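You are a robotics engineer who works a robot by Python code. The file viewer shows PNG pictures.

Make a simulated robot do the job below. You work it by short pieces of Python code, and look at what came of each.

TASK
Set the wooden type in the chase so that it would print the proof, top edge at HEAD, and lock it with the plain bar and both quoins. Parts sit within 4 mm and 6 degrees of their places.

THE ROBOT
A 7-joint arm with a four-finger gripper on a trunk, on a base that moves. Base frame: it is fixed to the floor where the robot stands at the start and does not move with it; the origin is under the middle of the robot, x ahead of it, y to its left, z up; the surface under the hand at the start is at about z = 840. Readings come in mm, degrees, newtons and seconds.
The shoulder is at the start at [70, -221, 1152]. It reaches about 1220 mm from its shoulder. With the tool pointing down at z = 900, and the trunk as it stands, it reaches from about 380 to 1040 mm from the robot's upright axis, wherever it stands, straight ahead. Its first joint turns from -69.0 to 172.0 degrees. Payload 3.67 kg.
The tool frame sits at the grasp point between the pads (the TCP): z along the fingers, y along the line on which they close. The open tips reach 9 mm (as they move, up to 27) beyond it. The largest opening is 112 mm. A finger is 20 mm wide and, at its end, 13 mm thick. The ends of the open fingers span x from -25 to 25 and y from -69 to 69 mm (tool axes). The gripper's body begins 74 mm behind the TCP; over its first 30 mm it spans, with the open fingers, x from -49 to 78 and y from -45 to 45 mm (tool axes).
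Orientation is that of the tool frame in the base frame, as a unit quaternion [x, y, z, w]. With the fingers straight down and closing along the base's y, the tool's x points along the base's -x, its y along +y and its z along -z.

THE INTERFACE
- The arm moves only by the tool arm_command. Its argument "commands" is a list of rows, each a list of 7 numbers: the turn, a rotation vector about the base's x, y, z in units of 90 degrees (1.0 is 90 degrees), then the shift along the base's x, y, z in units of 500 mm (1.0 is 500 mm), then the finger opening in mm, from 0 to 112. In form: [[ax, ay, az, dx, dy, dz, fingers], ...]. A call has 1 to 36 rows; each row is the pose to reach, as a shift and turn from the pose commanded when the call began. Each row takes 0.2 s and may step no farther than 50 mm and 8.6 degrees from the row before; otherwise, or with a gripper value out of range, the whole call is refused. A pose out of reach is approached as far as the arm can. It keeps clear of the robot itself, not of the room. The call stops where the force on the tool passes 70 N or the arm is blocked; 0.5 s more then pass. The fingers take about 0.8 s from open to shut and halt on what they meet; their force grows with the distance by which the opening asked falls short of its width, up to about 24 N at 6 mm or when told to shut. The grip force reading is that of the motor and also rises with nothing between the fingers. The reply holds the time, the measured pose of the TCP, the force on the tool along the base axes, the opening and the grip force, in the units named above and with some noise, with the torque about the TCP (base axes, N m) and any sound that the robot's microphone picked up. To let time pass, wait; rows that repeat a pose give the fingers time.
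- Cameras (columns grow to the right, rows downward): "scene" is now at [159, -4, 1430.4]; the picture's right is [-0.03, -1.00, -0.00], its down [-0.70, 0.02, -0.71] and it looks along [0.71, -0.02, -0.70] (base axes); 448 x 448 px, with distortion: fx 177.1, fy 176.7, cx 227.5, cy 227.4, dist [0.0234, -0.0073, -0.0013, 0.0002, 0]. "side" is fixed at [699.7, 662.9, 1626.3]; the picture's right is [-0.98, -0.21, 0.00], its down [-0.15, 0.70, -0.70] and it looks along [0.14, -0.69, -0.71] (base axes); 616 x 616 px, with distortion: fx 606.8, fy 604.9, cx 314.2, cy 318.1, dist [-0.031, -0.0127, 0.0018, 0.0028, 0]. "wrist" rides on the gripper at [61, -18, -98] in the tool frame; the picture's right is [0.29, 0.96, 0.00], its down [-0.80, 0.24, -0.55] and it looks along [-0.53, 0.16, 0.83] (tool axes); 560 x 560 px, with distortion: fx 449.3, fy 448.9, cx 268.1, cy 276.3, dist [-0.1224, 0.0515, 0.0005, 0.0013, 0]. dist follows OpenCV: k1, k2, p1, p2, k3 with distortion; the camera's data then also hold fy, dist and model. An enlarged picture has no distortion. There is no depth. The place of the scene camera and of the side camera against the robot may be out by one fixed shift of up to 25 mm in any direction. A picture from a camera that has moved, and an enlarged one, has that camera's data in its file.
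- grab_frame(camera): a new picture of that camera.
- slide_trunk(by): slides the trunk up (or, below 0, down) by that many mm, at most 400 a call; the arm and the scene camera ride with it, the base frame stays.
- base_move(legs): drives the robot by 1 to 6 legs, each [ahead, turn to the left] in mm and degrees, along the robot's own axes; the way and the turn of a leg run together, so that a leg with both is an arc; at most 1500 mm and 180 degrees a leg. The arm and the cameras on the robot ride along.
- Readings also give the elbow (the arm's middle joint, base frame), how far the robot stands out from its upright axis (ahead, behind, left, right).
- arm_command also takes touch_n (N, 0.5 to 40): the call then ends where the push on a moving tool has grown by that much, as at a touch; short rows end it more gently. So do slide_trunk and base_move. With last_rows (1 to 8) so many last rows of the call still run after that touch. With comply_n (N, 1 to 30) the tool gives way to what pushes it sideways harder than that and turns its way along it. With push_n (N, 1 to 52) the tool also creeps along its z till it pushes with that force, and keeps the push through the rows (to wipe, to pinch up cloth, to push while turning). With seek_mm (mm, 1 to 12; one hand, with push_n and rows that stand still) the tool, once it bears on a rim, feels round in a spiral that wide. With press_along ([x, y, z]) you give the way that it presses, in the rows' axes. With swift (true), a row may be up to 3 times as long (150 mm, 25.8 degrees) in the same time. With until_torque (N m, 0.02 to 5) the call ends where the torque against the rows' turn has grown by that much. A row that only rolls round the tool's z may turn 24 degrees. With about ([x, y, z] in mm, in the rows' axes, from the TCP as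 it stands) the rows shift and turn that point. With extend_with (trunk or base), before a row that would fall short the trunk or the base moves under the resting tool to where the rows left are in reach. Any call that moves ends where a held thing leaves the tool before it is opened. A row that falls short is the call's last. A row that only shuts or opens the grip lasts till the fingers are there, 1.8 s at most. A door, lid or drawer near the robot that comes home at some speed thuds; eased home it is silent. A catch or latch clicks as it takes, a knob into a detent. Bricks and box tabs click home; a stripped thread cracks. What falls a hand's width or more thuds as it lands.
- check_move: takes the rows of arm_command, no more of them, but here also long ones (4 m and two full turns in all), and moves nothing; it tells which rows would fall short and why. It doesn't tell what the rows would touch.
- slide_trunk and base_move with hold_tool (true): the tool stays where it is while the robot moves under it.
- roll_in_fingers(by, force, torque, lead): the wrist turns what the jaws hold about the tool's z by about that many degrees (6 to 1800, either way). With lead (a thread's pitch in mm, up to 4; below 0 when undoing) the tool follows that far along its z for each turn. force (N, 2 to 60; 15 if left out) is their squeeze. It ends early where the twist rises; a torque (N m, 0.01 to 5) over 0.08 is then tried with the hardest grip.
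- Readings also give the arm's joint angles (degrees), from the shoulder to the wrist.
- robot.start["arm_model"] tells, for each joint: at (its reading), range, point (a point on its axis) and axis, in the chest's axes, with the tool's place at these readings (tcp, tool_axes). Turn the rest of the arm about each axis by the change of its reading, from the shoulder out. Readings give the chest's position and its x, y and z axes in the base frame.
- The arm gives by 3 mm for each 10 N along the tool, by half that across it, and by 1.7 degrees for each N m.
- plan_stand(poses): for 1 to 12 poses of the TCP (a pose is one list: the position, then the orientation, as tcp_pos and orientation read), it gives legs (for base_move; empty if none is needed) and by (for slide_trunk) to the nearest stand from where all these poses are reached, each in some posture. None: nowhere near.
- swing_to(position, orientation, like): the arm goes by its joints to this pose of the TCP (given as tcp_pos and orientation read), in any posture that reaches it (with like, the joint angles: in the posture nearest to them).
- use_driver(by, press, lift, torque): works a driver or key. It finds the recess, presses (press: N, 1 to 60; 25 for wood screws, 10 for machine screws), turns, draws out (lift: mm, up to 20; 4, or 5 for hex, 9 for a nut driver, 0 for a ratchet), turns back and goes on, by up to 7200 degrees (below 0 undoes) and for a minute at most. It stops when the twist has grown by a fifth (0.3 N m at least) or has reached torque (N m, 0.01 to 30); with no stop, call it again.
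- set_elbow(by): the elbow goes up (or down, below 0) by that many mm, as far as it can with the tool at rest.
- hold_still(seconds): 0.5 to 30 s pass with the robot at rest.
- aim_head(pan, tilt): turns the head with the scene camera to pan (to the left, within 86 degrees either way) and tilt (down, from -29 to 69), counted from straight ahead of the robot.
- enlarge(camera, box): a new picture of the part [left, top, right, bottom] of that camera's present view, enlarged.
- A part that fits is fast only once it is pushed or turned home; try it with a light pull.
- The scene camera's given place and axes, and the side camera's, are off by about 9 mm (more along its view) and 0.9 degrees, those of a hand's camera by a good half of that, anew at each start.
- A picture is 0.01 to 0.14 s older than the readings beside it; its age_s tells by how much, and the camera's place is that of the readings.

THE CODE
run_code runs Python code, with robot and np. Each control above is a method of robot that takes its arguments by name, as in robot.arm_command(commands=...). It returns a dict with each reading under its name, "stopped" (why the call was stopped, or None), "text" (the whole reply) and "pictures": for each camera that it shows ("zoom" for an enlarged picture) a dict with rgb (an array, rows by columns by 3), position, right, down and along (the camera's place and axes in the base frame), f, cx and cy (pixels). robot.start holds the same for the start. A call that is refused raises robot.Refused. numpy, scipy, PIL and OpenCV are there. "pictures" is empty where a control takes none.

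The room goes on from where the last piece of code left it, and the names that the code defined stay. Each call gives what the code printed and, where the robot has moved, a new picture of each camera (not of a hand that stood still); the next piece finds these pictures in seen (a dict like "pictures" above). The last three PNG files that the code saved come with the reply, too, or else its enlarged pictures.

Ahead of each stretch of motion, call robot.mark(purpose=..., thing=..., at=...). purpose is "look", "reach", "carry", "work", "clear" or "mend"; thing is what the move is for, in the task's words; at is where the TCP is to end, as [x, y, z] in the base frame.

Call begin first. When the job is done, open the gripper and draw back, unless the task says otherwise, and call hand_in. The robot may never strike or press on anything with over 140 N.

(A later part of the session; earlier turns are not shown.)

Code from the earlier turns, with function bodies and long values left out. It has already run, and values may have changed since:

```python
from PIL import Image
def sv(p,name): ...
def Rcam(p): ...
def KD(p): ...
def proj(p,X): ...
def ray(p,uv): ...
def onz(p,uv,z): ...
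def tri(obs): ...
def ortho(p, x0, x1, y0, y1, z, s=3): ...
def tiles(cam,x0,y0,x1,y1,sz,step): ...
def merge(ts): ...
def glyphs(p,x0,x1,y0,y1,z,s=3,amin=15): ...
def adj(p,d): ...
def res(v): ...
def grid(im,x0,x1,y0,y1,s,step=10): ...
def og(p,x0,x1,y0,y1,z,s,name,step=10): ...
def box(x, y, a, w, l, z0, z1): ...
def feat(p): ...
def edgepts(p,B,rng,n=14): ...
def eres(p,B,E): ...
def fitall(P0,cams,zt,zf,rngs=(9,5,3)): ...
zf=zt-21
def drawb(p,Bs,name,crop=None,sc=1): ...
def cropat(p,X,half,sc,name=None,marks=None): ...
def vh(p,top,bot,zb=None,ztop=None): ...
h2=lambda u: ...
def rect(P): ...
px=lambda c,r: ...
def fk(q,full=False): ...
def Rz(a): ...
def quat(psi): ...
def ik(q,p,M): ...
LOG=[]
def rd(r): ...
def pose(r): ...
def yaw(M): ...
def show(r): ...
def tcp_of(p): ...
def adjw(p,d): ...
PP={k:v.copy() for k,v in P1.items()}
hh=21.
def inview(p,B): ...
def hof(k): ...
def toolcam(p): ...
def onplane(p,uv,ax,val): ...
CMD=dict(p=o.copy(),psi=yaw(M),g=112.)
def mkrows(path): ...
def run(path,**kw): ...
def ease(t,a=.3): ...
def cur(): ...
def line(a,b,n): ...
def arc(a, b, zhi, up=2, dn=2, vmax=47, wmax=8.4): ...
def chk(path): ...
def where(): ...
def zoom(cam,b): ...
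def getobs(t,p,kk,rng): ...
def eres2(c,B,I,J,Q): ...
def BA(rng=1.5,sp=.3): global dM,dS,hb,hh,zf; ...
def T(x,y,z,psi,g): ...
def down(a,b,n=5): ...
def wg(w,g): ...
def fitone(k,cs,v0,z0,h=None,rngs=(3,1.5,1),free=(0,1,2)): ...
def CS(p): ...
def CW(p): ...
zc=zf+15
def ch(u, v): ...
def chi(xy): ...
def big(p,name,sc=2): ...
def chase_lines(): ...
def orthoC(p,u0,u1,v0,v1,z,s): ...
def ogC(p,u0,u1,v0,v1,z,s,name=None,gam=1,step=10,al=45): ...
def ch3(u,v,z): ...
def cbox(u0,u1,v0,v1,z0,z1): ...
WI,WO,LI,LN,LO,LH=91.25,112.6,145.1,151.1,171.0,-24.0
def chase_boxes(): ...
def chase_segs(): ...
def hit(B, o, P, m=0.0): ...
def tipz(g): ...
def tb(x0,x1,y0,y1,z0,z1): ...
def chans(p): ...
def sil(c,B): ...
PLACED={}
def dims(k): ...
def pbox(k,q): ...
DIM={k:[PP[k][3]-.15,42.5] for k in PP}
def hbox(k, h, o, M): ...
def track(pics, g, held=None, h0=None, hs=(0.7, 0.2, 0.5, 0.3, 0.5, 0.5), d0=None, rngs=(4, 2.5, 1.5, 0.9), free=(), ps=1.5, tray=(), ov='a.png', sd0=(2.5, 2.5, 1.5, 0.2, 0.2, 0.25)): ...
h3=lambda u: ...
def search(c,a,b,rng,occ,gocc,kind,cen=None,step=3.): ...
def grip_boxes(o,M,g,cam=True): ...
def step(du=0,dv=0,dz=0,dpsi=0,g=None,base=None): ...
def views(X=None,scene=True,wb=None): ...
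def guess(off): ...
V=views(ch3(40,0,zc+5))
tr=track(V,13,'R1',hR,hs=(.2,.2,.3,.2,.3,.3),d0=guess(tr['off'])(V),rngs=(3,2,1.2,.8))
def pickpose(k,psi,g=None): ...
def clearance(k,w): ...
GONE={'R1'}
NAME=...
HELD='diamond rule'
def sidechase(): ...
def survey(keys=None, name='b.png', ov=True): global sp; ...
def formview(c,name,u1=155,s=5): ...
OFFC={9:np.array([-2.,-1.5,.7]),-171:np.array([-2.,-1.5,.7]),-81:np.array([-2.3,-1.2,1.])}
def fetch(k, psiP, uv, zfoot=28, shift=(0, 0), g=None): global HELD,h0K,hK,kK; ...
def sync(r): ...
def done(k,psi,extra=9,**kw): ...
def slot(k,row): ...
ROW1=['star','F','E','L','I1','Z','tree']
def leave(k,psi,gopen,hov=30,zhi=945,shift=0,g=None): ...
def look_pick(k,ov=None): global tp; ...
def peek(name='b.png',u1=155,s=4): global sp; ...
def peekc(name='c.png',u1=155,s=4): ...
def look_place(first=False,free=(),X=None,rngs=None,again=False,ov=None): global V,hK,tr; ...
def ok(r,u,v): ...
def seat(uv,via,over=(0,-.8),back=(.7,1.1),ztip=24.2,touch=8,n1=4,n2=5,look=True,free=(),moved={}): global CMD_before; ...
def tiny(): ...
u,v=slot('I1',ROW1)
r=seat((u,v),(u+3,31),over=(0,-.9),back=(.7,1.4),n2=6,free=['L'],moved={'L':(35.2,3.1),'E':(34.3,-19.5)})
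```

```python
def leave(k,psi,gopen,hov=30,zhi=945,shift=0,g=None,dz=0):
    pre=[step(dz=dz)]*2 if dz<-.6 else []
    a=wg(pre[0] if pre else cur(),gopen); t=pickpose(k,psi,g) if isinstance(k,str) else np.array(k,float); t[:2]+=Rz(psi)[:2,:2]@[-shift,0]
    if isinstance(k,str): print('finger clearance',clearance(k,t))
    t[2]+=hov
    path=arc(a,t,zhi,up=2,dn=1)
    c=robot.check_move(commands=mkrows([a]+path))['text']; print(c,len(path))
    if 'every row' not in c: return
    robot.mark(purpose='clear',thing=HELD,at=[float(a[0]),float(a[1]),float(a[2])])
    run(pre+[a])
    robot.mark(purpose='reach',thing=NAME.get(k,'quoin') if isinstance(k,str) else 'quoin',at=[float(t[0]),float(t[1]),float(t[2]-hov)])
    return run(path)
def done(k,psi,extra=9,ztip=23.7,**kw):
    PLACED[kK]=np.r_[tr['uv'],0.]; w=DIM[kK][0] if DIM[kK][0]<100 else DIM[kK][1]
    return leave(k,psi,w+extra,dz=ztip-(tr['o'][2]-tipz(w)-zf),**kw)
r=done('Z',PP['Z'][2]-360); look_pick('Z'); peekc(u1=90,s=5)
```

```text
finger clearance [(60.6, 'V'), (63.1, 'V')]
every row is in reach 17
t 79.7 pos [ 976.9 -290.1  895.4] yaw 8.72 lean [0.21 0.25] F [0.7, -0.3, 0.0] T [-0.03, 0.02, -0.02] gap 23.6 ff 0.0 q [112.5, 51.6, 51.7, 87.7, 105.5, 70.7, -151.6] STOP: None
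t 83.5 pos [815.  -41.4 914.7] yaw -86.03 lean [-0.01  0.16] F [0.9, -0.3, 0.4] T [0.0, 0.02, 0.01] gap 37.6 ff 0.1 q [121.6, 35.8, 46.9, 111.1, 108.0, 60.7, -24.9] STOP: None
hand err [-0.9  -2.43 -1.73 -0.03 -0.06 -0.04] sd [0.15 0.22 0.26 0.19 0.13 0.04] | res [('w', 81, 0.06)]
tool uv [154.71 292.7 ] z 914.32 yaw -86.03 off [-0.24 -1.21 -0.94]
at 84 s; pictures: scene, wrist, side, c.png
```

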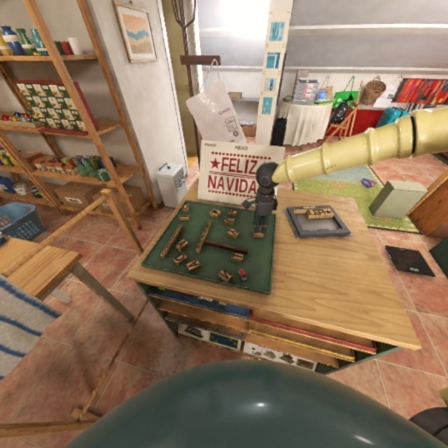

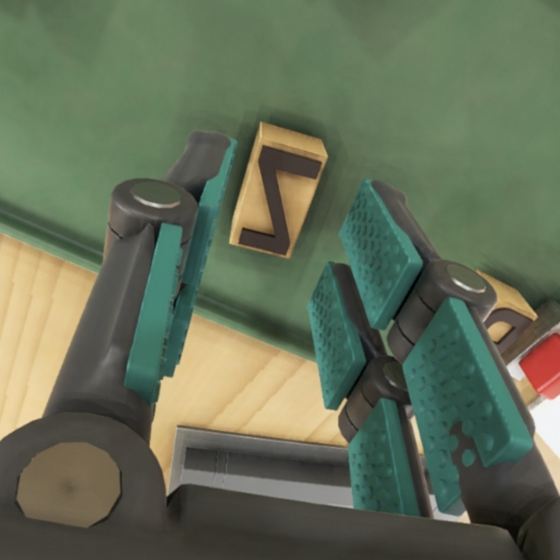

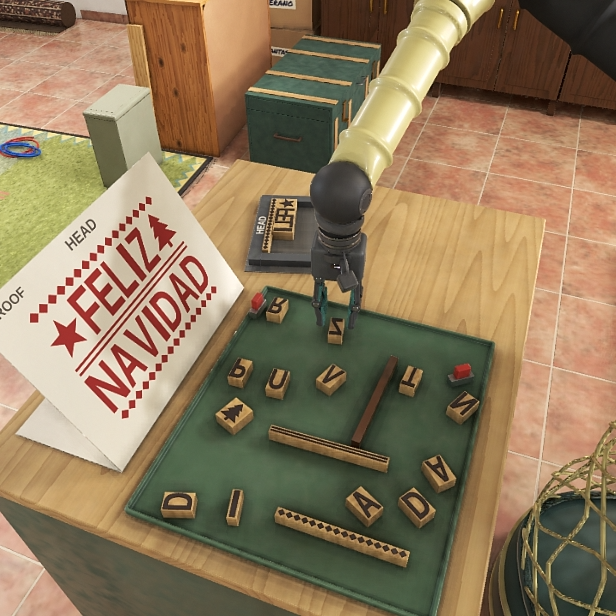

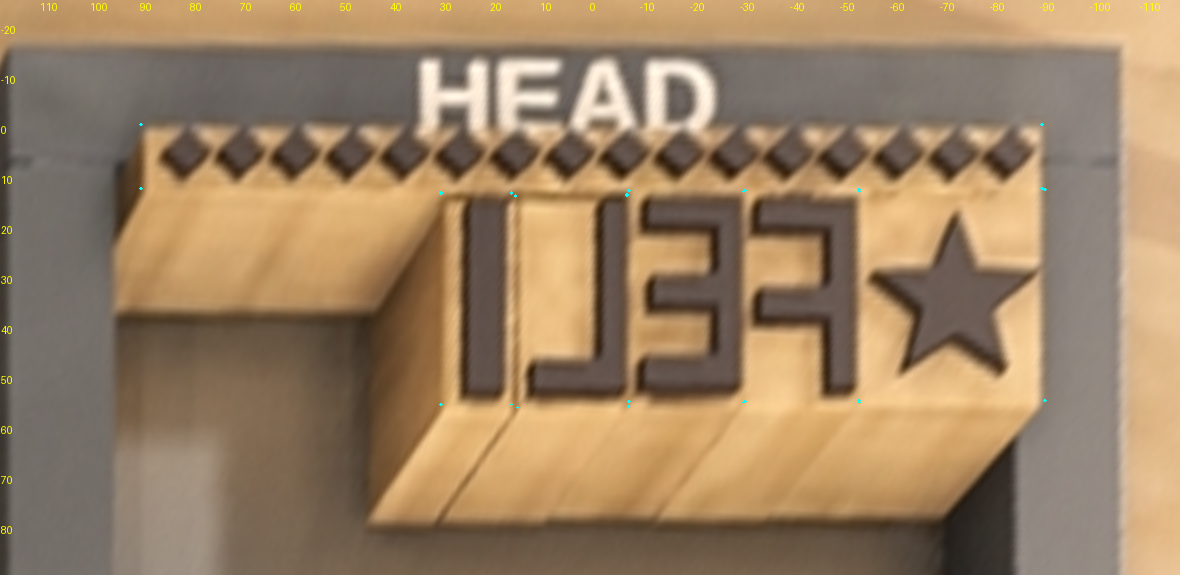

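```python
def put(k,row,psiP,prev,slack=1.2,**kw):
    u,v=slot(k,row)
    r=fetch(k,psiP,(u+3.5,v+slack+3.3),**kw)
    if r is None or r['stopped'] or k not in GONE: print('FETCH?'); return r,False
    look_place(True,free=[prev] if prev else [])
    edge=(PLACED[prev][1]+DIM[prev][0]/2 if prev else -WI)+DIM[k][0]/2
    if abs(tr['uv'][0]-u-3.5)>4 or abs(tr['uv'][1]-v-slack-3.3)>3 or abs(tr['da'])>1.5 or edge>v+4: print('CHECK'); return r,False
    r=seat((u,v),(u+3,max(edge,v)+2.8),over=(0,-.9),back=(.7,1.3),ztip=24.,free=[prev] if prev else [],moved={prev:(PLACED[prev][0],slot(prev,row)[1])} if prev else {})
    F=np.array(r['contact_force']); g=(not r['stopped']) and abs(tr['uv'][0]-u)<2.2 and abs(tr['uv'][1]-v)<2 and tr['z']<13 and np.linalg.norm(F[:2])<1.6 and F[2]<3
    print('seated' if g else 'NOT READY'); return r,g
r,g=put('Z',ROW1,9,'I1'); tiny()
if g: r=done('tree',PP['tree'][2]-360); look_pick('tree'); peekc('a.png',u1=90,s=5)
```

```text
every row is in reach 17 letter top at 0.0
t 85.1 pos [816.5 -40.2 886.6] yaw -86.03 lean [-0.09  0.24] F [-0.1, -0.4, 0.3] T [0.0, -0.02, 0.01] gap 24.3 ff 23.6 q [119.5, 35.1, 46.0, 110.7, 106.1, 58.7, -24.1] STOP: None
t 88.9 pos [ 969.2 -267.1  914.4] yaw 8.60 lean [-0.25  0.21] F [0.6, 0.1, 0.3] T [0.01, 0.0, -0.03] gap 24.3 ff 23.3 q [113.6, 50.8, 52.8, 89.2, 105.9, 72.3, -149.4] STOP: None
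hand err [-1.   -0.76 -1.44 -0.   -0.03  0.26] sd [0.2  0.27 0.24 0.15 0.16 0.09] | res [('w', 117, 0.07), ('s', 21, 0.05)]
Z in hand [ 0.62 -0.15 40.75  0.02  0.1  -0.  ] | foot u,v [37.84 45.3 ] z 28.68 dyaw 0.07 foot corners z [28.65 28.66 28.71 28.7 ]
   I1 [35.69 22.18 -0.67] sd [0.08 0.13 0.46]
tool uv [37.17 45.42] z 914.28 yaw 8.84 off [-0.47 -0.32  0.57]
foot goes to z 9.2
t 91.6 pos [ 973.5 -272.   893.9] yaw 8.60 lean [-0.25  0.21] F [-0.2, -0.4, 0.4] T [-0.04, -0.02, 0.0] gap 24.3 ff 23.9 q [112.1, 50.5, 52.4, 88.3, 105.5, 70.9, -149.8] STOP: None
hand err [-1.25 -1.19  0.24  0.04  0.02  0.22] sd [0.17 0.21 0.17 0.14 0.15 0.1 ] | res [('w', 106, 0.1), ('s', 16, 0.03)]
Z in hand [ 0.72 -0.24 40.61 -0.04  0.11 -0.04] | foot u,v [34.74 41.09] z 9.29 dyaw -0.06 foot corners z [9.26 9.24 9.31 9.33]
   I1 [35.52 21.19 -0.05] sd [0.11 0.39 1.04]
tool uv [33.93 41.25] z 894.75 yaw 8.77 off [-0.41 -0.42  0.52]
tips at 23.9
seated
finger clearance [(19.8, 'DR'), (22.5, 'P')]
every row is in reach 21
t 92.3 pos [ 973.2 -272.2  893.9] yaw 8.60 lean [-0.25  0.21] F [0.5, 0.2, 0.9] T [-0.01, 0.01, 0.0] gap 33.6 ff 0.2 q [112.1, 50.5, 52.4, 88.4, 105.5, 70.9, -149.8] STOP: None
t 96.9 pos [932.8 168.7 912.8] yaw -120.00 lean [-0.3  -0.17] F [0.7, -0.4, -0.9] T [0.0, 0.01, 0.0] gap 51.6 ff 0.2 q [114.6, 9.4, 47.8, 79.9, 125.0, 61.7, 0.2] STOP: None
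hand err [ 0.45 -2.07 -0.9  -0.02 -0.17  0.22] sd [0.15 0.14 0.22 0.12 0.13 0.05] | res [('w', 101, 0.07)]
tool uv [  5.98 481.19] z 912.90 yaw -119.91 off [-0.23 -2.21 -1.4 ]
at 97 s; pictures: scene, wrist, side, a.png
```

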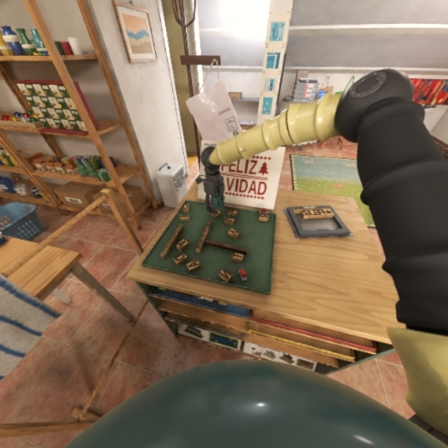

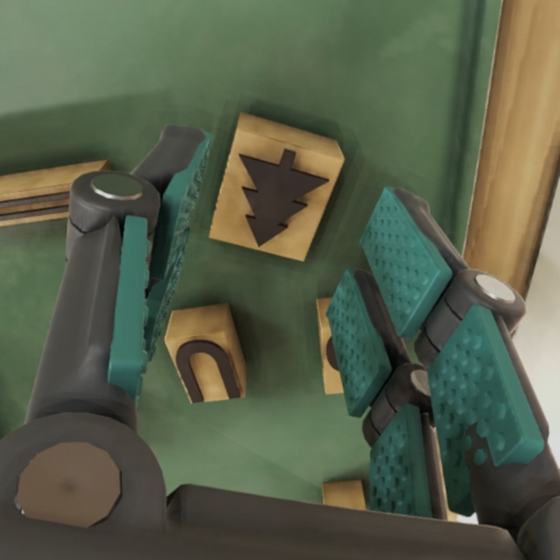

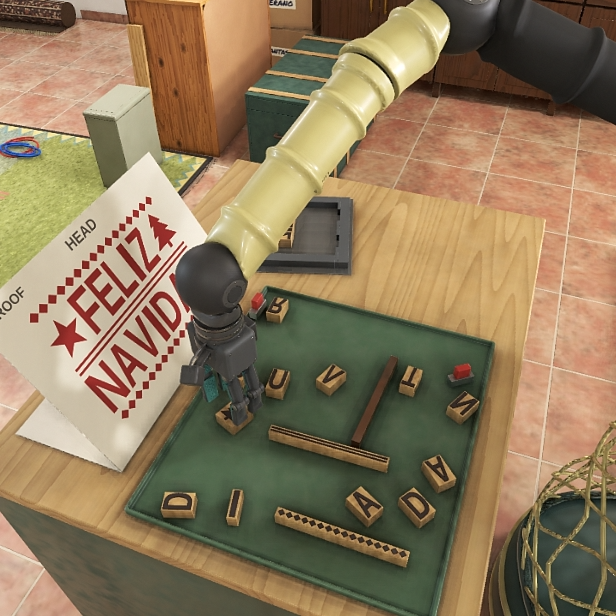

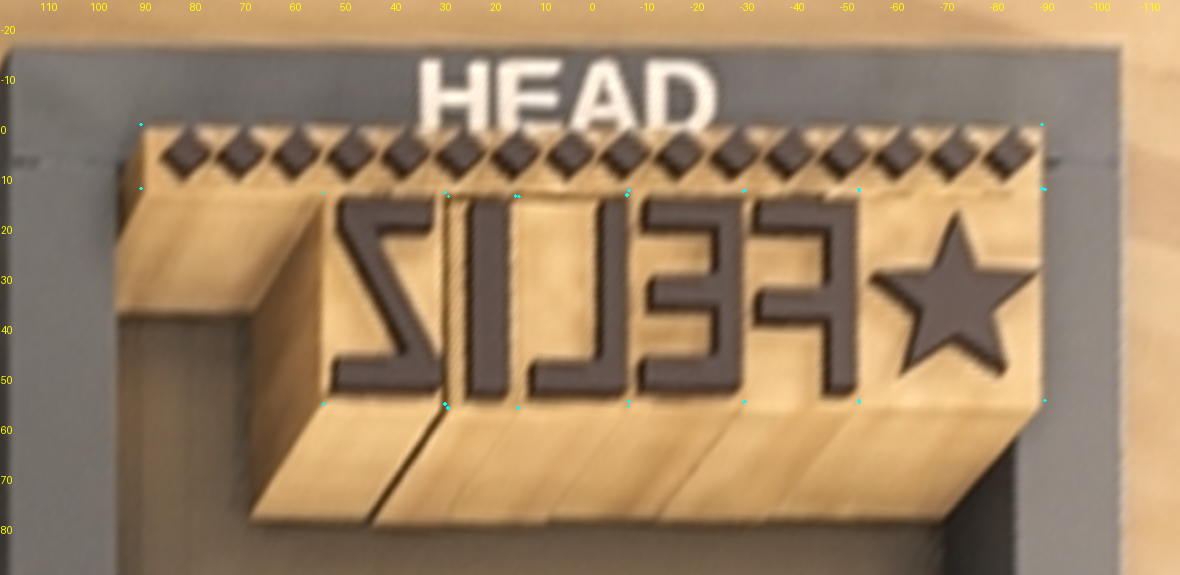

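```python
u,v=slot('tree',ROW1)
r=fetch('tree',9,(u+3.5,74.5))
look_place(True,free=['Z'],ov='a.png')
```

```text
every row is in reach 21 letter top at 0.0
t 98.8 pos [932.1 170.2 884.8] yaw -119.90 lean [ 0.02 -0.26] F [0.3, -0.4, -0.8] T [0.02, -0.01, 0.04] gap 37.4 ff 24.3 q [112.8, 8.9, 47.3, 79.5, 123.8, 60.0, 0.7] STOP: None
t 103.5 pos [ 964.7 -240.4  912.1] yaw 8.72 lean [ 0.01 -0.11] F [-0.5, 0.8, -0.5] T [0.01, -0.01, -0.01] gap 37.4 ff 23.8 q [112.8, 49.3, 53.9, 90.5, 105.2, 72.1, -146.3] STOP: None
hand err [-1.84 -1.18 -1.62  0.02 -0.09 -0.02] sd [0.23 0.16 0.19 0.14 0.15 0.11] | res [('w', 129, 0.06), ('s', 16, 0.05)]
tree in hand [ 0.47 -0.14 40.02  0.14  0.19  0.22] | foot u,v [37.71 74.32] z 27.60 dyaw 0.02 foot corners z [27.51 27.67 27.68 27.52]
   Z [34.55 41.4  -0.94] sd [0.11 0.21 0.51]
tool uv [37.32 74.56] z 912.47 yaw 8.68 off [-0.49 -0.3   0.24]
at 103 s; pictures: scene, wrist, side, a.png
```

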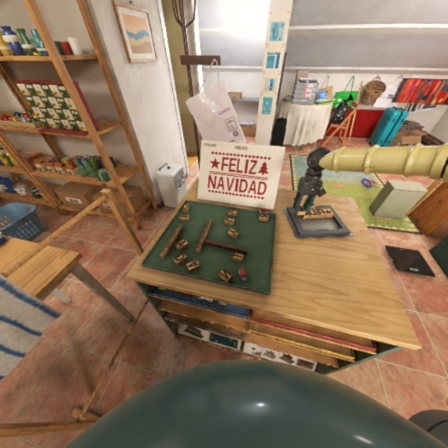

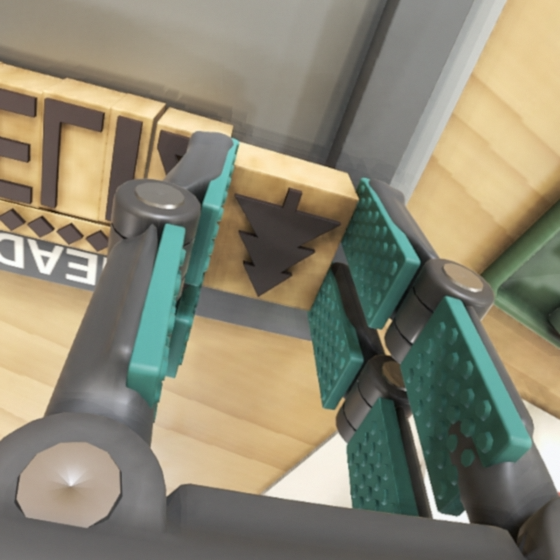

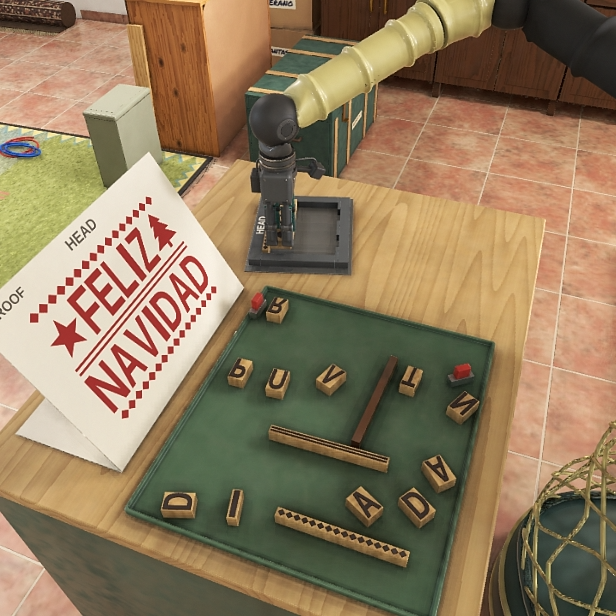

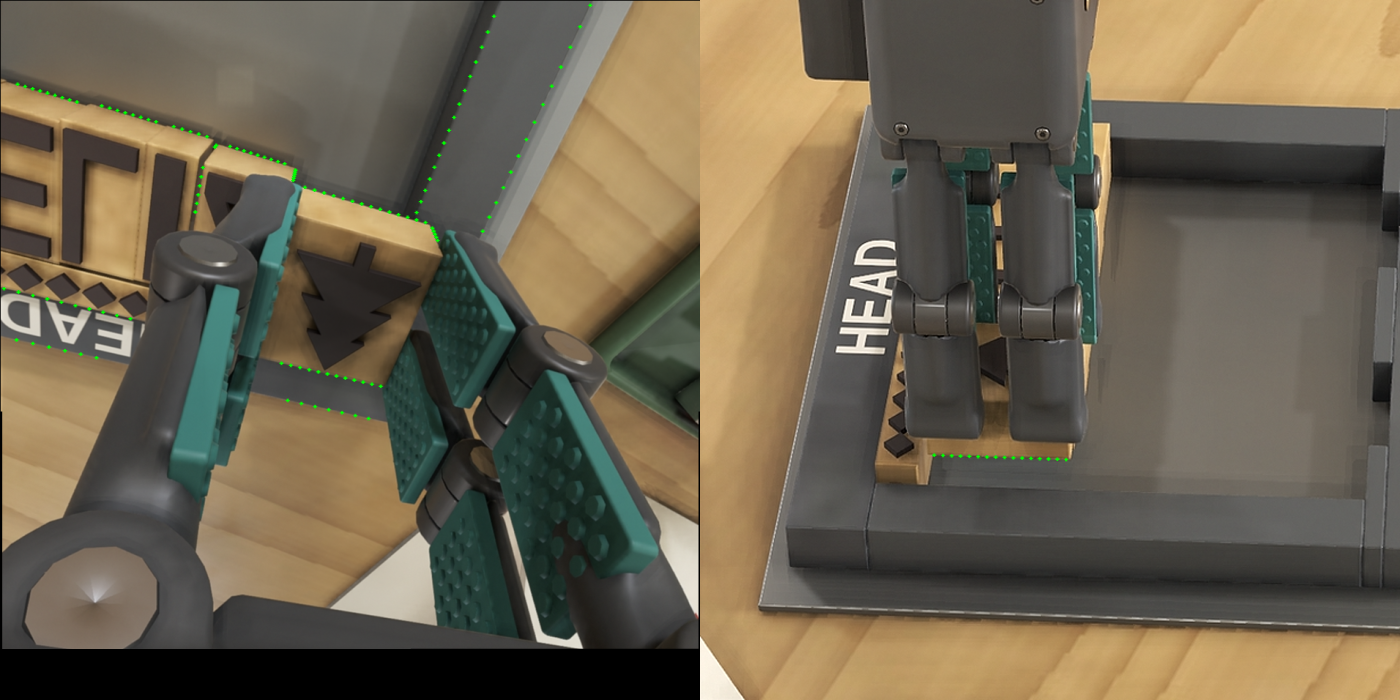

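```python
t1=step(36.8-tr['uv'][0],74.8-tr['uv'][1],17.8-tr['z'],-tr['da']); t2=step(-1.3,70.6-74.8,0,base=t1)
CMD_before=CMD['p'].copy()
r=run(down(cur(),t1,3)+line(t1,t2,4),touch_n=7); sync(r)
PLACED['Z'][1:]=[40.2,0]; look_place(free=['Z'],ov='a.png')
```

```text
t 105.1 pos [ 966.6 -242.9  902.1] yaw 8.60 lean [ 0.01 -0.11] F [-0.4, 0.3, -0.2] T [-0.04, -0.01, -0.02] gap 37.4 ff 23.8 q [112.1, 49.3, 53.7, 90.1, 104.9, 71.4, -146.6] STOP: None
hand err [-1.68 -1.14  0.65  0.04 -0.04  0.03] sd [0.21 0.15 0.18 0.14 0.15 0.1 ] | res [('w', 112, 0.05), ('s', 16, 0.03)]
tree in hand [ 0.49 -0.18 40.09  0.13  0.16  0.35] | foot u,v [36.11 70.93] z 17.69 dyaw 0.01 foot corners z [17.56 17.65 17.81 17.73]
   Z [34.49 40.55 -0.25] sd [0.11 0.3  0.75]
tool uv [35.6  71.14] z 902.63 yaw 8.66 off [-1.02 -0.08  0.2 ]
at 105 s; pictures: scene, wrist, side, a.png
```

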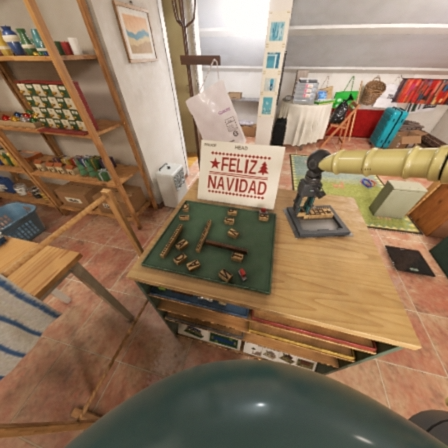

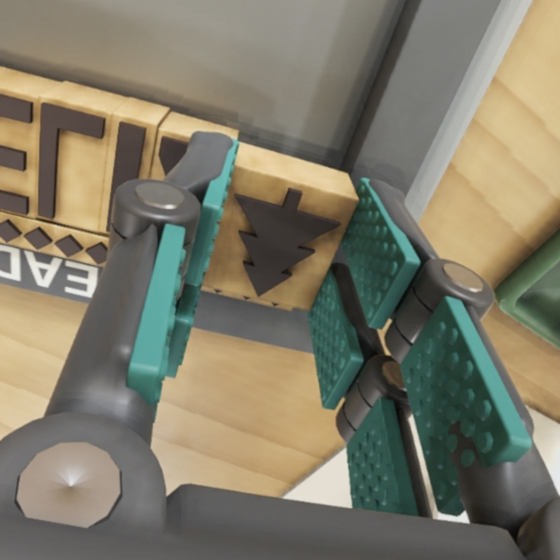

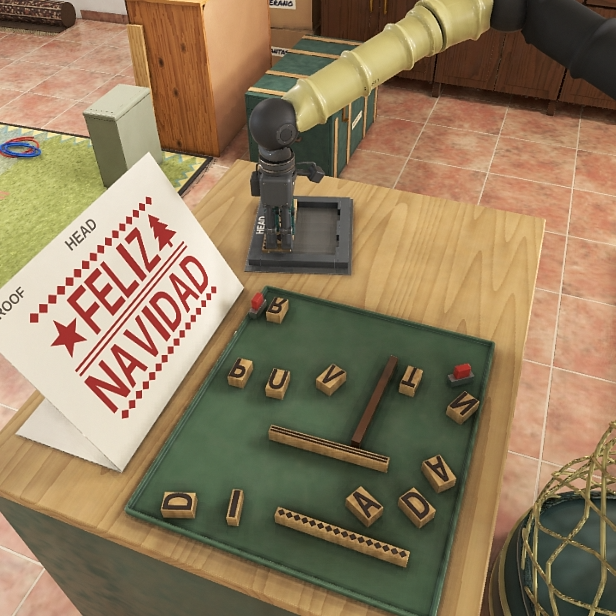

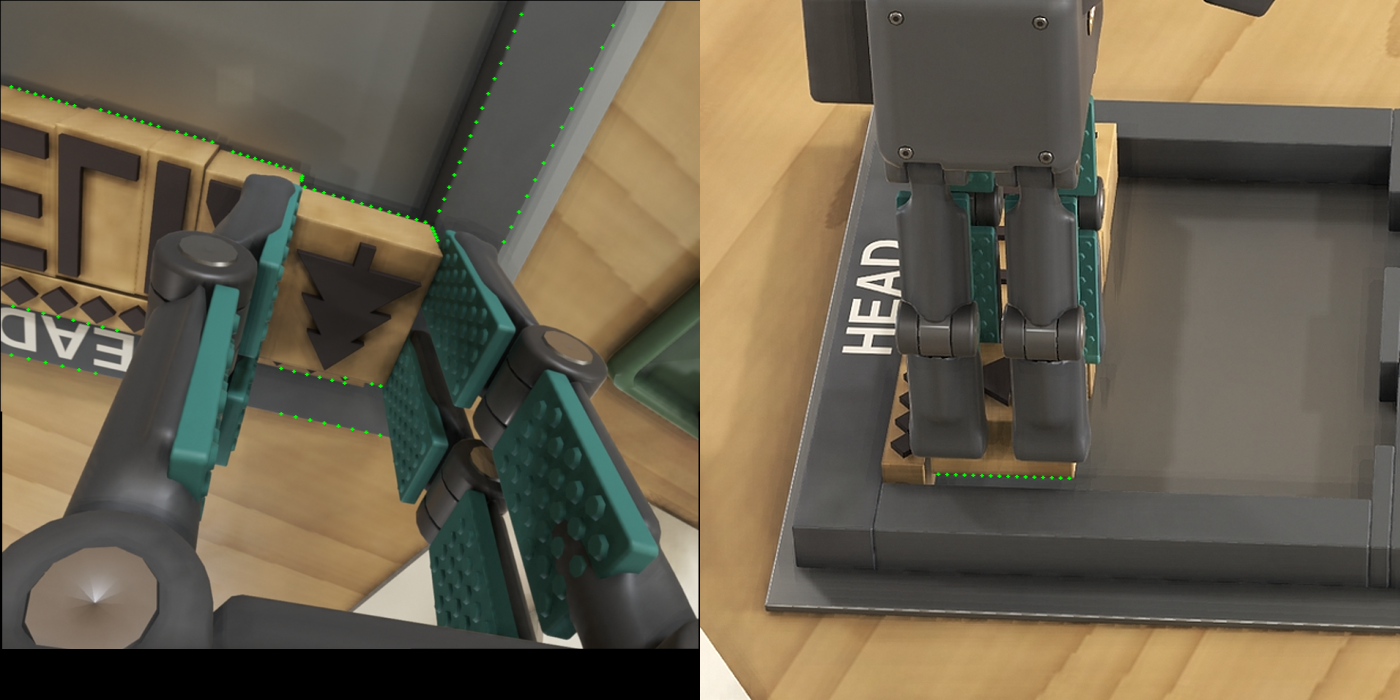

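```python
t1=step(34.6-tr['uv'][0],.4,-9.0); CMD_before=CMD['p'].copy()
r=run(line(cur(),t1,4),touch_n=4); sync(r); look_place()
if not r['stopped'] and tr['z']<11 and np.linalg.norm(r['contact_force'])<2.5:
    r=done('DR',PP['DR'][2]-90,g=24,shift=-3); look_pick('DR')
peekc('a.png',u1=90,s=5)
```

```text
t 106.7 pos [ 968.5 -242.8  893.5] yaw 8.60 lean [ 0.01 -0.11] F [0.2, -0.4, 0.5] T [-0.05, 0.0, 0.03] gap 37.4 ff 23.9 q [111.4, 49.0, 53.6, 89.7, 104.7, 70.8, -146.6] STOP: stopped in row 4: the force on the tool changed by as much as was asked; the commanded pose now lies on the row's line, as far along as the tool got
time: 106.7
tcp_pos: [968.5, -242.8, 893.5]
orientation: [-0.075, 0.997, -0.001, 0.0]
contact_force: [0.2, -0.4, 0.5]
ft_torque: [-0.05, 0.0, 0.03]
finger_gap: 37.4
finger_force: 23.9
joint angles: [111.4, 49.0, 53.6, 89.7, 104.7, 70.8, -146.6]
elbow: [604.1, -520.7, 1262.6]
joints allow a turn about the tool's z of: [350.0, -20.0]
trunk travel left (down, up): [-600.0, 240.0]
robot x, y, heading: [107.3, 10.6, 8.4]
stands out: [879.0, 280.0, 300.0, 691.0]
chest position: [108.4, 7.9, 1152.2]
chest axes: [[0.9896, 0.1439, -0.0002], [-0.1439, 0.9896, 0.0006], [0.0003, -0.0006, 1.0]]
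head pan, tilt: [-1.9, 44.4]
stopped in row 4: the force on the tool changed by as much as was asked; the commanded pose now lies on the row's line, as far along as the tool got
command reset to [ 968.03 -245.42  895.36]
hand err [-1.45  0.08 -0.85  0.15 -0.35  0.27] sd [0.13 0.14 0.21 0.14 0.14 0.08] | res [('w', 117, 0.11), ('s', 0, 0.0)]
tree in hand [ 0.52 -0.16 39.72  0.13  0.14  0.35] | foot u,v [34.36 71.69] z 9.49 dyaw 0.18 foot corners z [9.49 9.59 9.48 9.38]
tool uv [34.08 71.91] z 894.06 yaw 8.84 off [-0.79  1.15 -1.3 ]
at 107 s; pictures: scene, wrist, side, a.png
```

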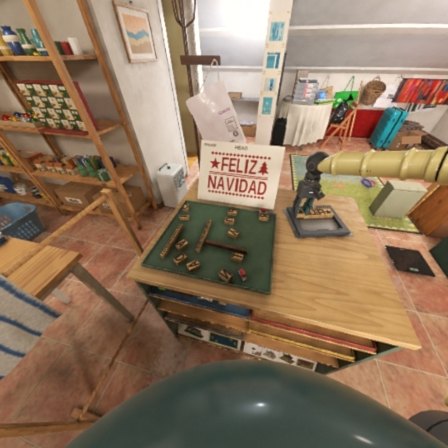

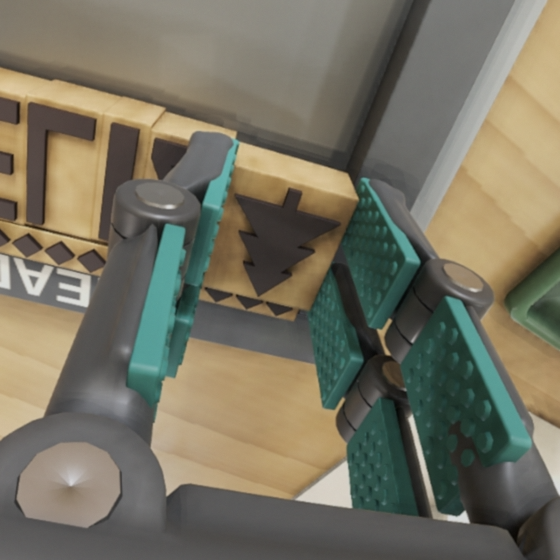

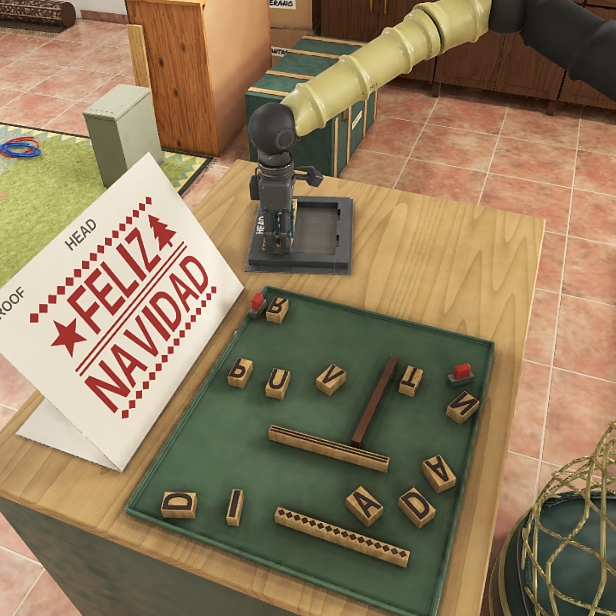

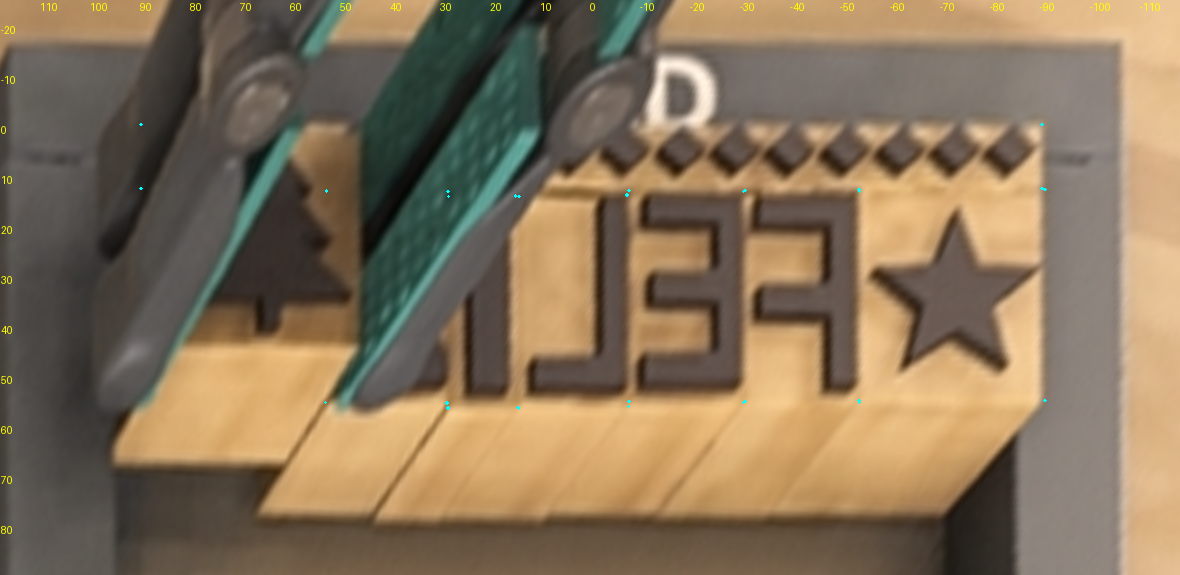

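```python
CMD['p']=(CMD['p']+LOG[-1][1]['p'])/2
r=done('DR',PP['DR'][2]-90,ztip=30,g=24,shift=-3); look_pick('DR'); peekc('a.png',u1=90,s=5)
```

```text
finger clearance [(7.5, 'bar'), (32.0, 'bar')]
every row is in reach 16
t 107.2 pos [ 969.5 -243.3  893.2] yaw 8.60 lean [ 0.01 -0.11] F [-0.1, 0.1, -0.7] T [0.0, -0.02, 0.02] gap 46.6 ff 0.1 q [111.4, 49.0, 53.6, 89.6, 104.7, 70.8, -146.7] STOP: None
t 110.8 pos [785.  196.4 915. ] yaw -6.19 lean [0.12 0.11] F [0.7, -0.2, 0.3] T [-0.02, -0.01, 0.03] gap 24.2 ff 0.0 q [112.2, 15.1, 60.8, 99.9, 109.0, 65.0, -90.7] STOP: None
hand err [ 0.91 -0.57  0.17 -0.06 -0.05  0.11] sd [0.07 0.07 0.06 0.04 0.06 0.02] | res [('w', 131, 0.06)]
tool uv [146.63 532.77] z 915.11 yaw -6.07 off [ 0.49  1.3  -0.8 ]
at 111 s; pictures: scene, wrist, side, a.png
```

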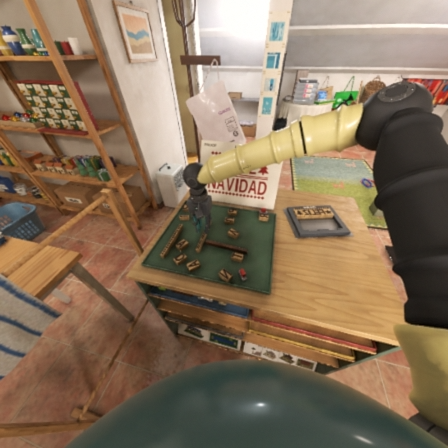

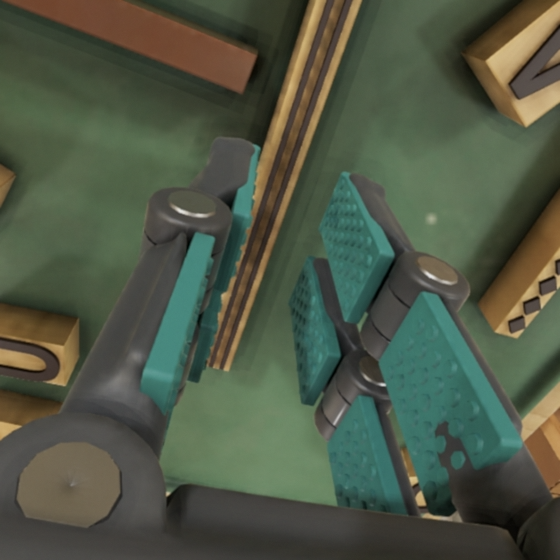

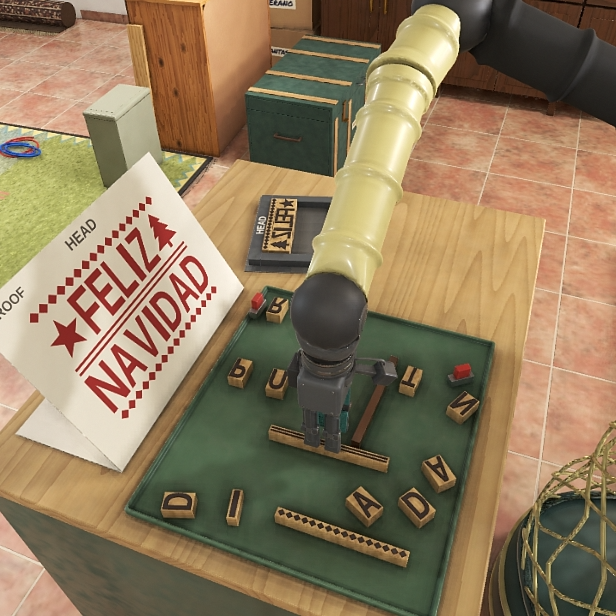

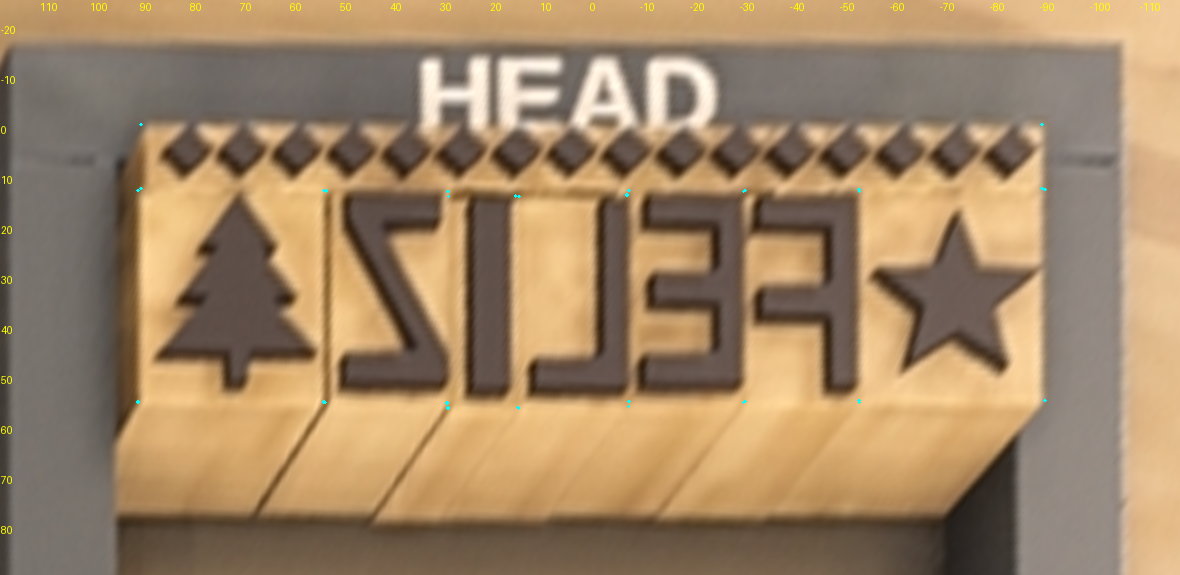

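```python
r=fetch('DR',-81,(67,0),zfoot=21,shift=(-3,0),g=24)
look_place(True,X=ch3(60,0,zc+8),ov='a.png')
def toolortho(p,z,x0=-100,x1=70,y0=-25,y1=25,s=8,name='b.png'):
    c=toolcam(p); im=ortho(c,x0,x1,y0,y1,z,s); I=grid(im,x0,x1,y0,y1,s,10).rotate(90,expand=True); I.save(name)
toolortho(V[0][1],hK[2]-hh)
```

```text
every row is in reach 17 letter top at 0.0
t 112.4 pos [784.5 195.2 886.2] yaw -6.65 lean [0. 0.] F [-0.2, -0.5, -0.2] T [0.0, -0.04, -0.03] gap 12.7 ff 23.5 q [110.5, 14.8, 59.6, 99.9, 107.3, 63.3, -89.5] STOP: None
t 116.2 pos [ 949.3 -320.4  904.6] yaw -81.24 lean [-0.34  0.14] F [-0.3, 0.0, 0.1] T [0.02, 0.03, 0.01] gap 12.7 ff 23.8 q [120.7, 52.7, 41.6, 91.5, 109.2, 67.7, -63.4] STOP: None
hand err [-1.65 -2.36  0.56  0.01 -0.24  0.19] sd [0.1  0.1  0.08 0.06 0.07 0.04] | res [('w', 124, 0.09), ('s', 30, 0.12)]
DR in hand [ 2.95 -0.37 41.23 89.85  0.74  0.12] | foot u,v [66.86 -0.79] z 20.05 dyaw -0.07 foot corners z [20.42 19.49 19.69 20.62]
tool uv [66.14 -3.9 ] z 906.12 yaw -81.13 off [-1.32 -1.96  0.21]
at 116 s; pictures: scene, wrist, side, a.png, b.png
```

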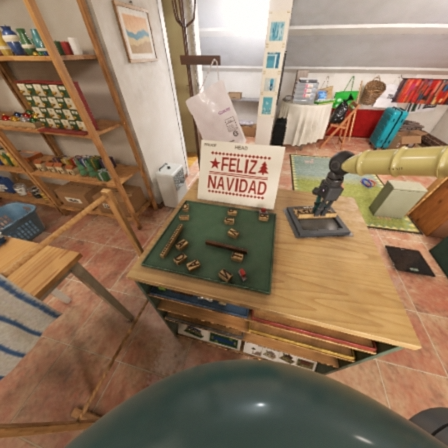

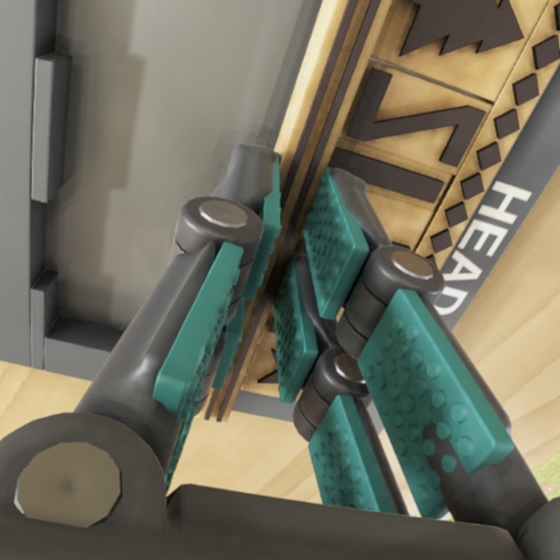

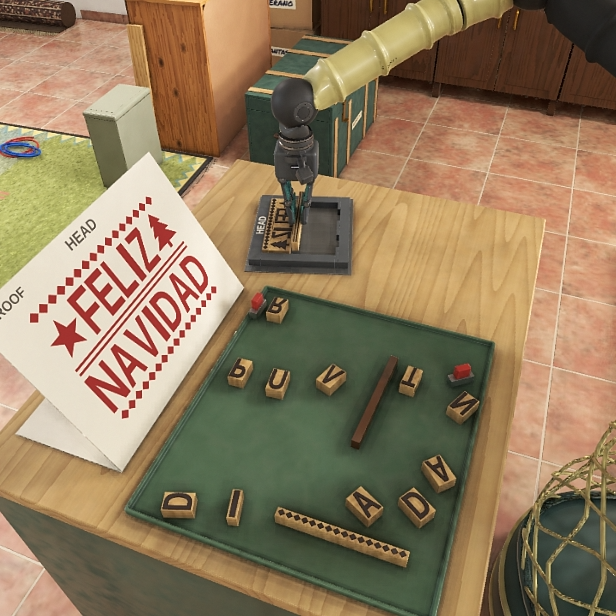

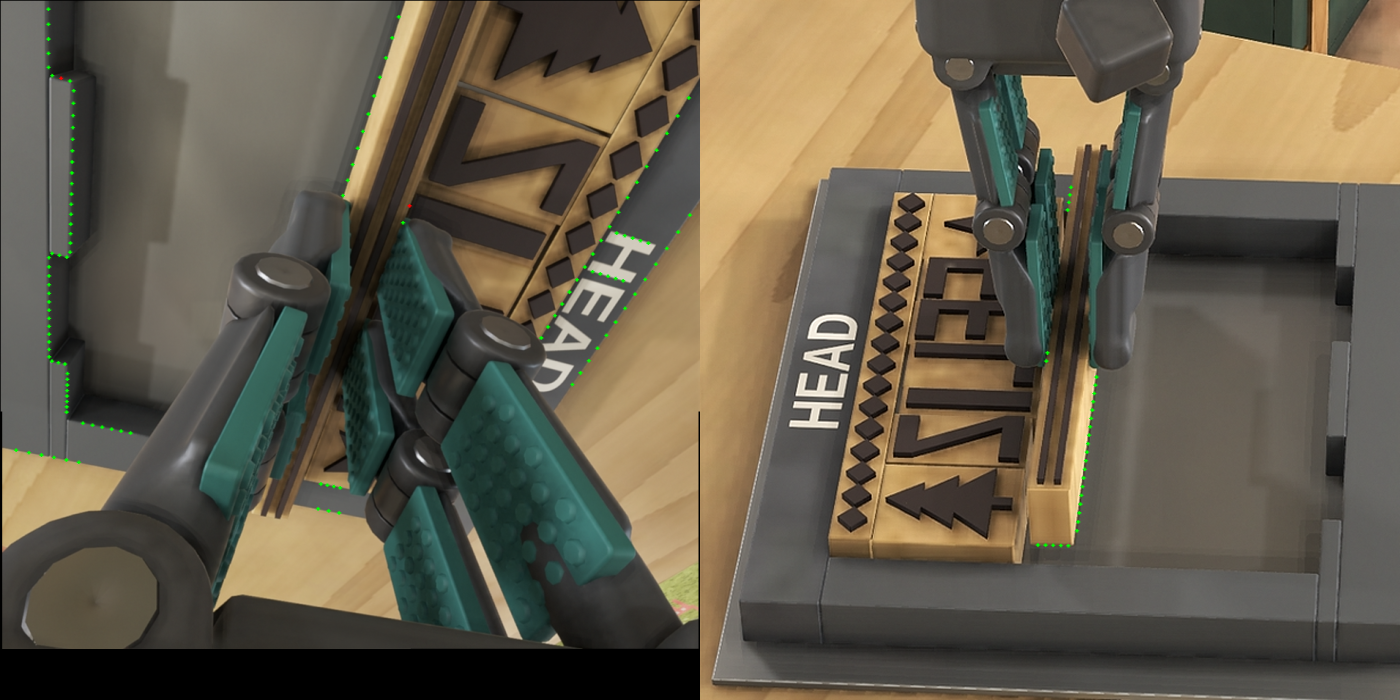

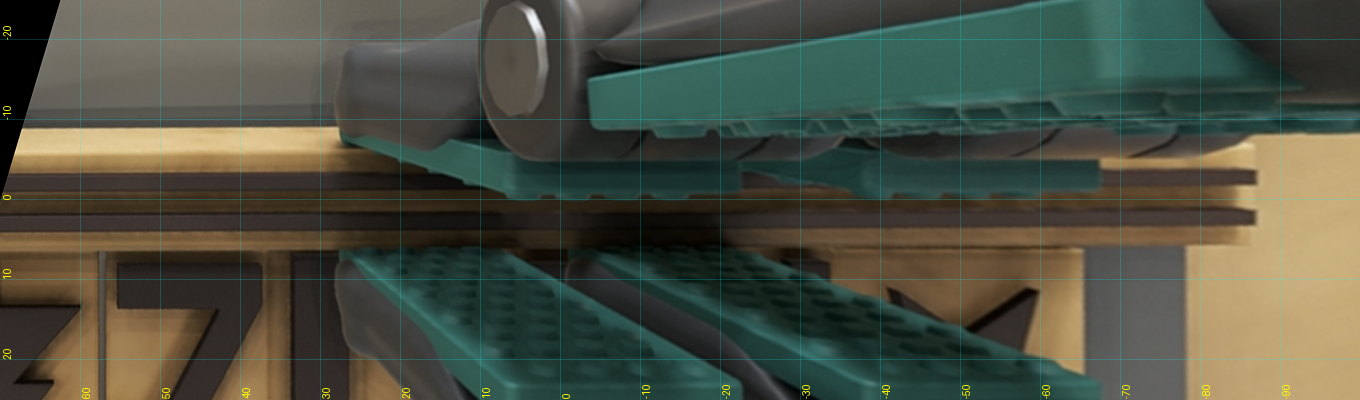

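```python
def sync(r,path=None):
    if r['stopped']:
        p=robot.grab_frame(camera='wrist')['pictures']['wrist']; o,M=tcp_of(p); e=o-(tcp_of(V[0][1])[0]-CMD_before)
        if path is not None:
            P=np.array([CMD_before]+[w[:3] for w in path]); Q=np.concatenate([np.linspace(a,b,20) for a,b in zip(P[:-1],P[1:])]); e=Q[np.argmin(np.linalg.norm(Q-e,axis=1))]
        CMD['p']=e; print('command reset to',CMD['p'])
r=seat((61.5,-.3),(65.5,-.3),over=(-.5,0),back=(1.3,0),ztip=24.5,touch=7,n1=5,n2=5,moved={k:(34.2,) for k in ROW1}); tiny()
```

```text
foot goes to z 9.9
t 118.9 pos [ 954.  -318.4  894. ] yaw -81.24 lean [-0.26  0.22] F [0.0, -0.8, -0.6] T [-0.01, -0.02, 0.02] gap 12.7 ff 24.1 q [119.5, 52.1, 41.7, 90.8, 109.2, 66.8, -63.5] STOP: None
hand err [-1.5  -2.67  0.58 -0.05 -0.08  0.08] sd [0.09 0.09 0.09 0.06 0.07 0.04] | res [('w', 115, 0.1), ('s', 30, 0.2)]
DR in hand [ 2.94 -0.24 41.13 89.76  1.6   0.3 ] | foot u,v [62.25  0.84] z 9.32 dyaw -0.17 foot corners z [ 9.78  8.45  8.86 10.19]
tool uv [61.34 -2.29] z 895.29 yaw -81.15 off [-1.25 -0.81 -0.44]
tips at 23.8
at 119 s; pictures: scene, wrist, side, a.png
```

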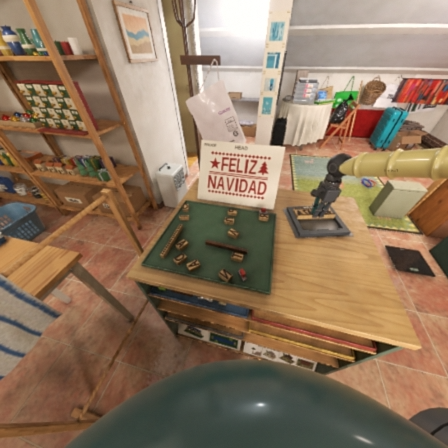

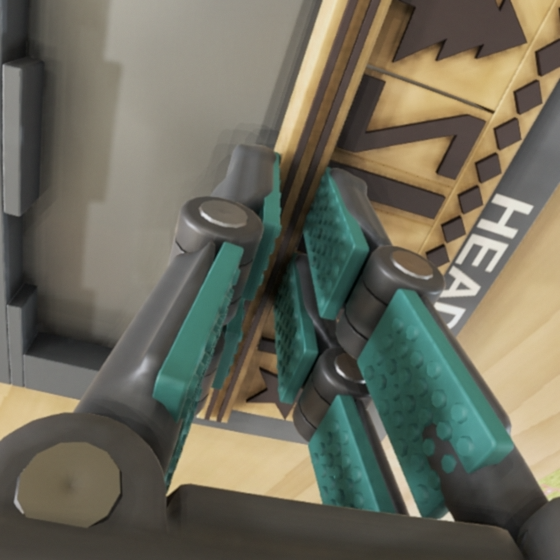

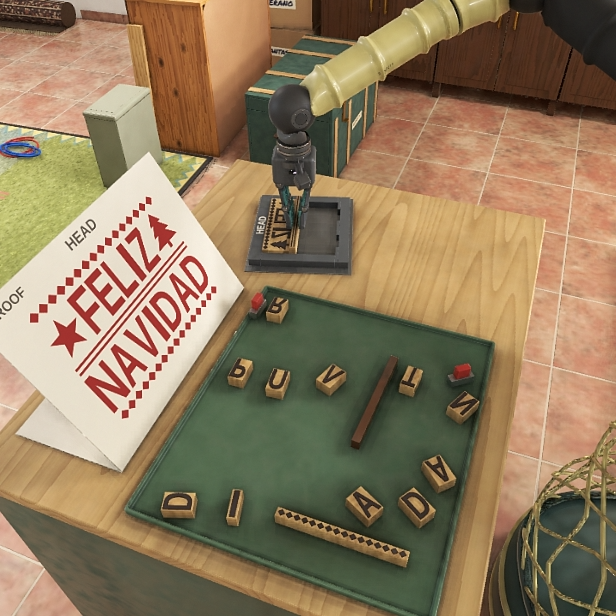

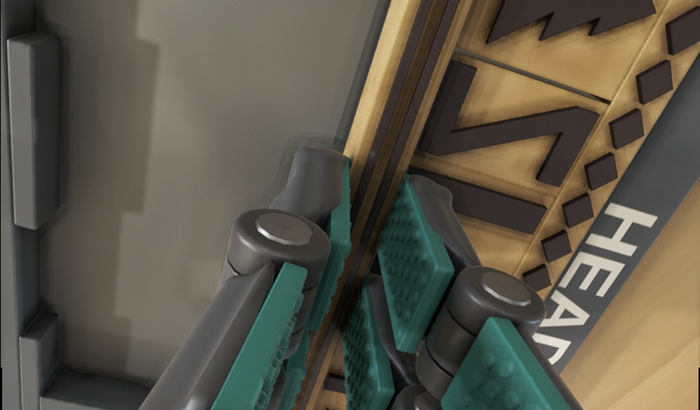

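```python
r=done('N',PP['N'][2]-360,g=40); look_pick('N'); peek('a.png',u1=90,s=6)
```

```text
finger clearance [(8.6, 'q1'), (38.1, 'T')]
every row is in reach 17
t 119.5 pos [ 952.7 -318.3  894.5] yaw -81.24 lean [0.24 0.1 ] F [0.8, 0.3, -0.3] T [0.0, -0.03, -0.01] gap 22.0 ff 0.0 q [119.6, 52.2, 41.7, 91.0, 108.8, 66.4, -63.3] STOP: None
t 123.2 pos [592.3  80.9 915.4] yaw -124.72 lean [-0.2  -0.36] F [-0.5, 0.0, -0.2] T [0.03, -0.01, 0.03] gap 39.0 ff 0.1 q [128.8, 18.6, 48.8, 131.5, 106.1, 48.5, 45.9] STOP: None
hand err [-1.02 -1.4   0.55 -0.01  0.1  -0.09] sd [0.14 0.19 0.19 0.16 0.11 0.04] | res [('w', 133, 0.1)]
tool uv [355.46 449.3 ] z 914.54 yaw -124.79 off [-1.    1.3  -0.48]
at 123 s; pictures: scene, wrist, side, a.png
```

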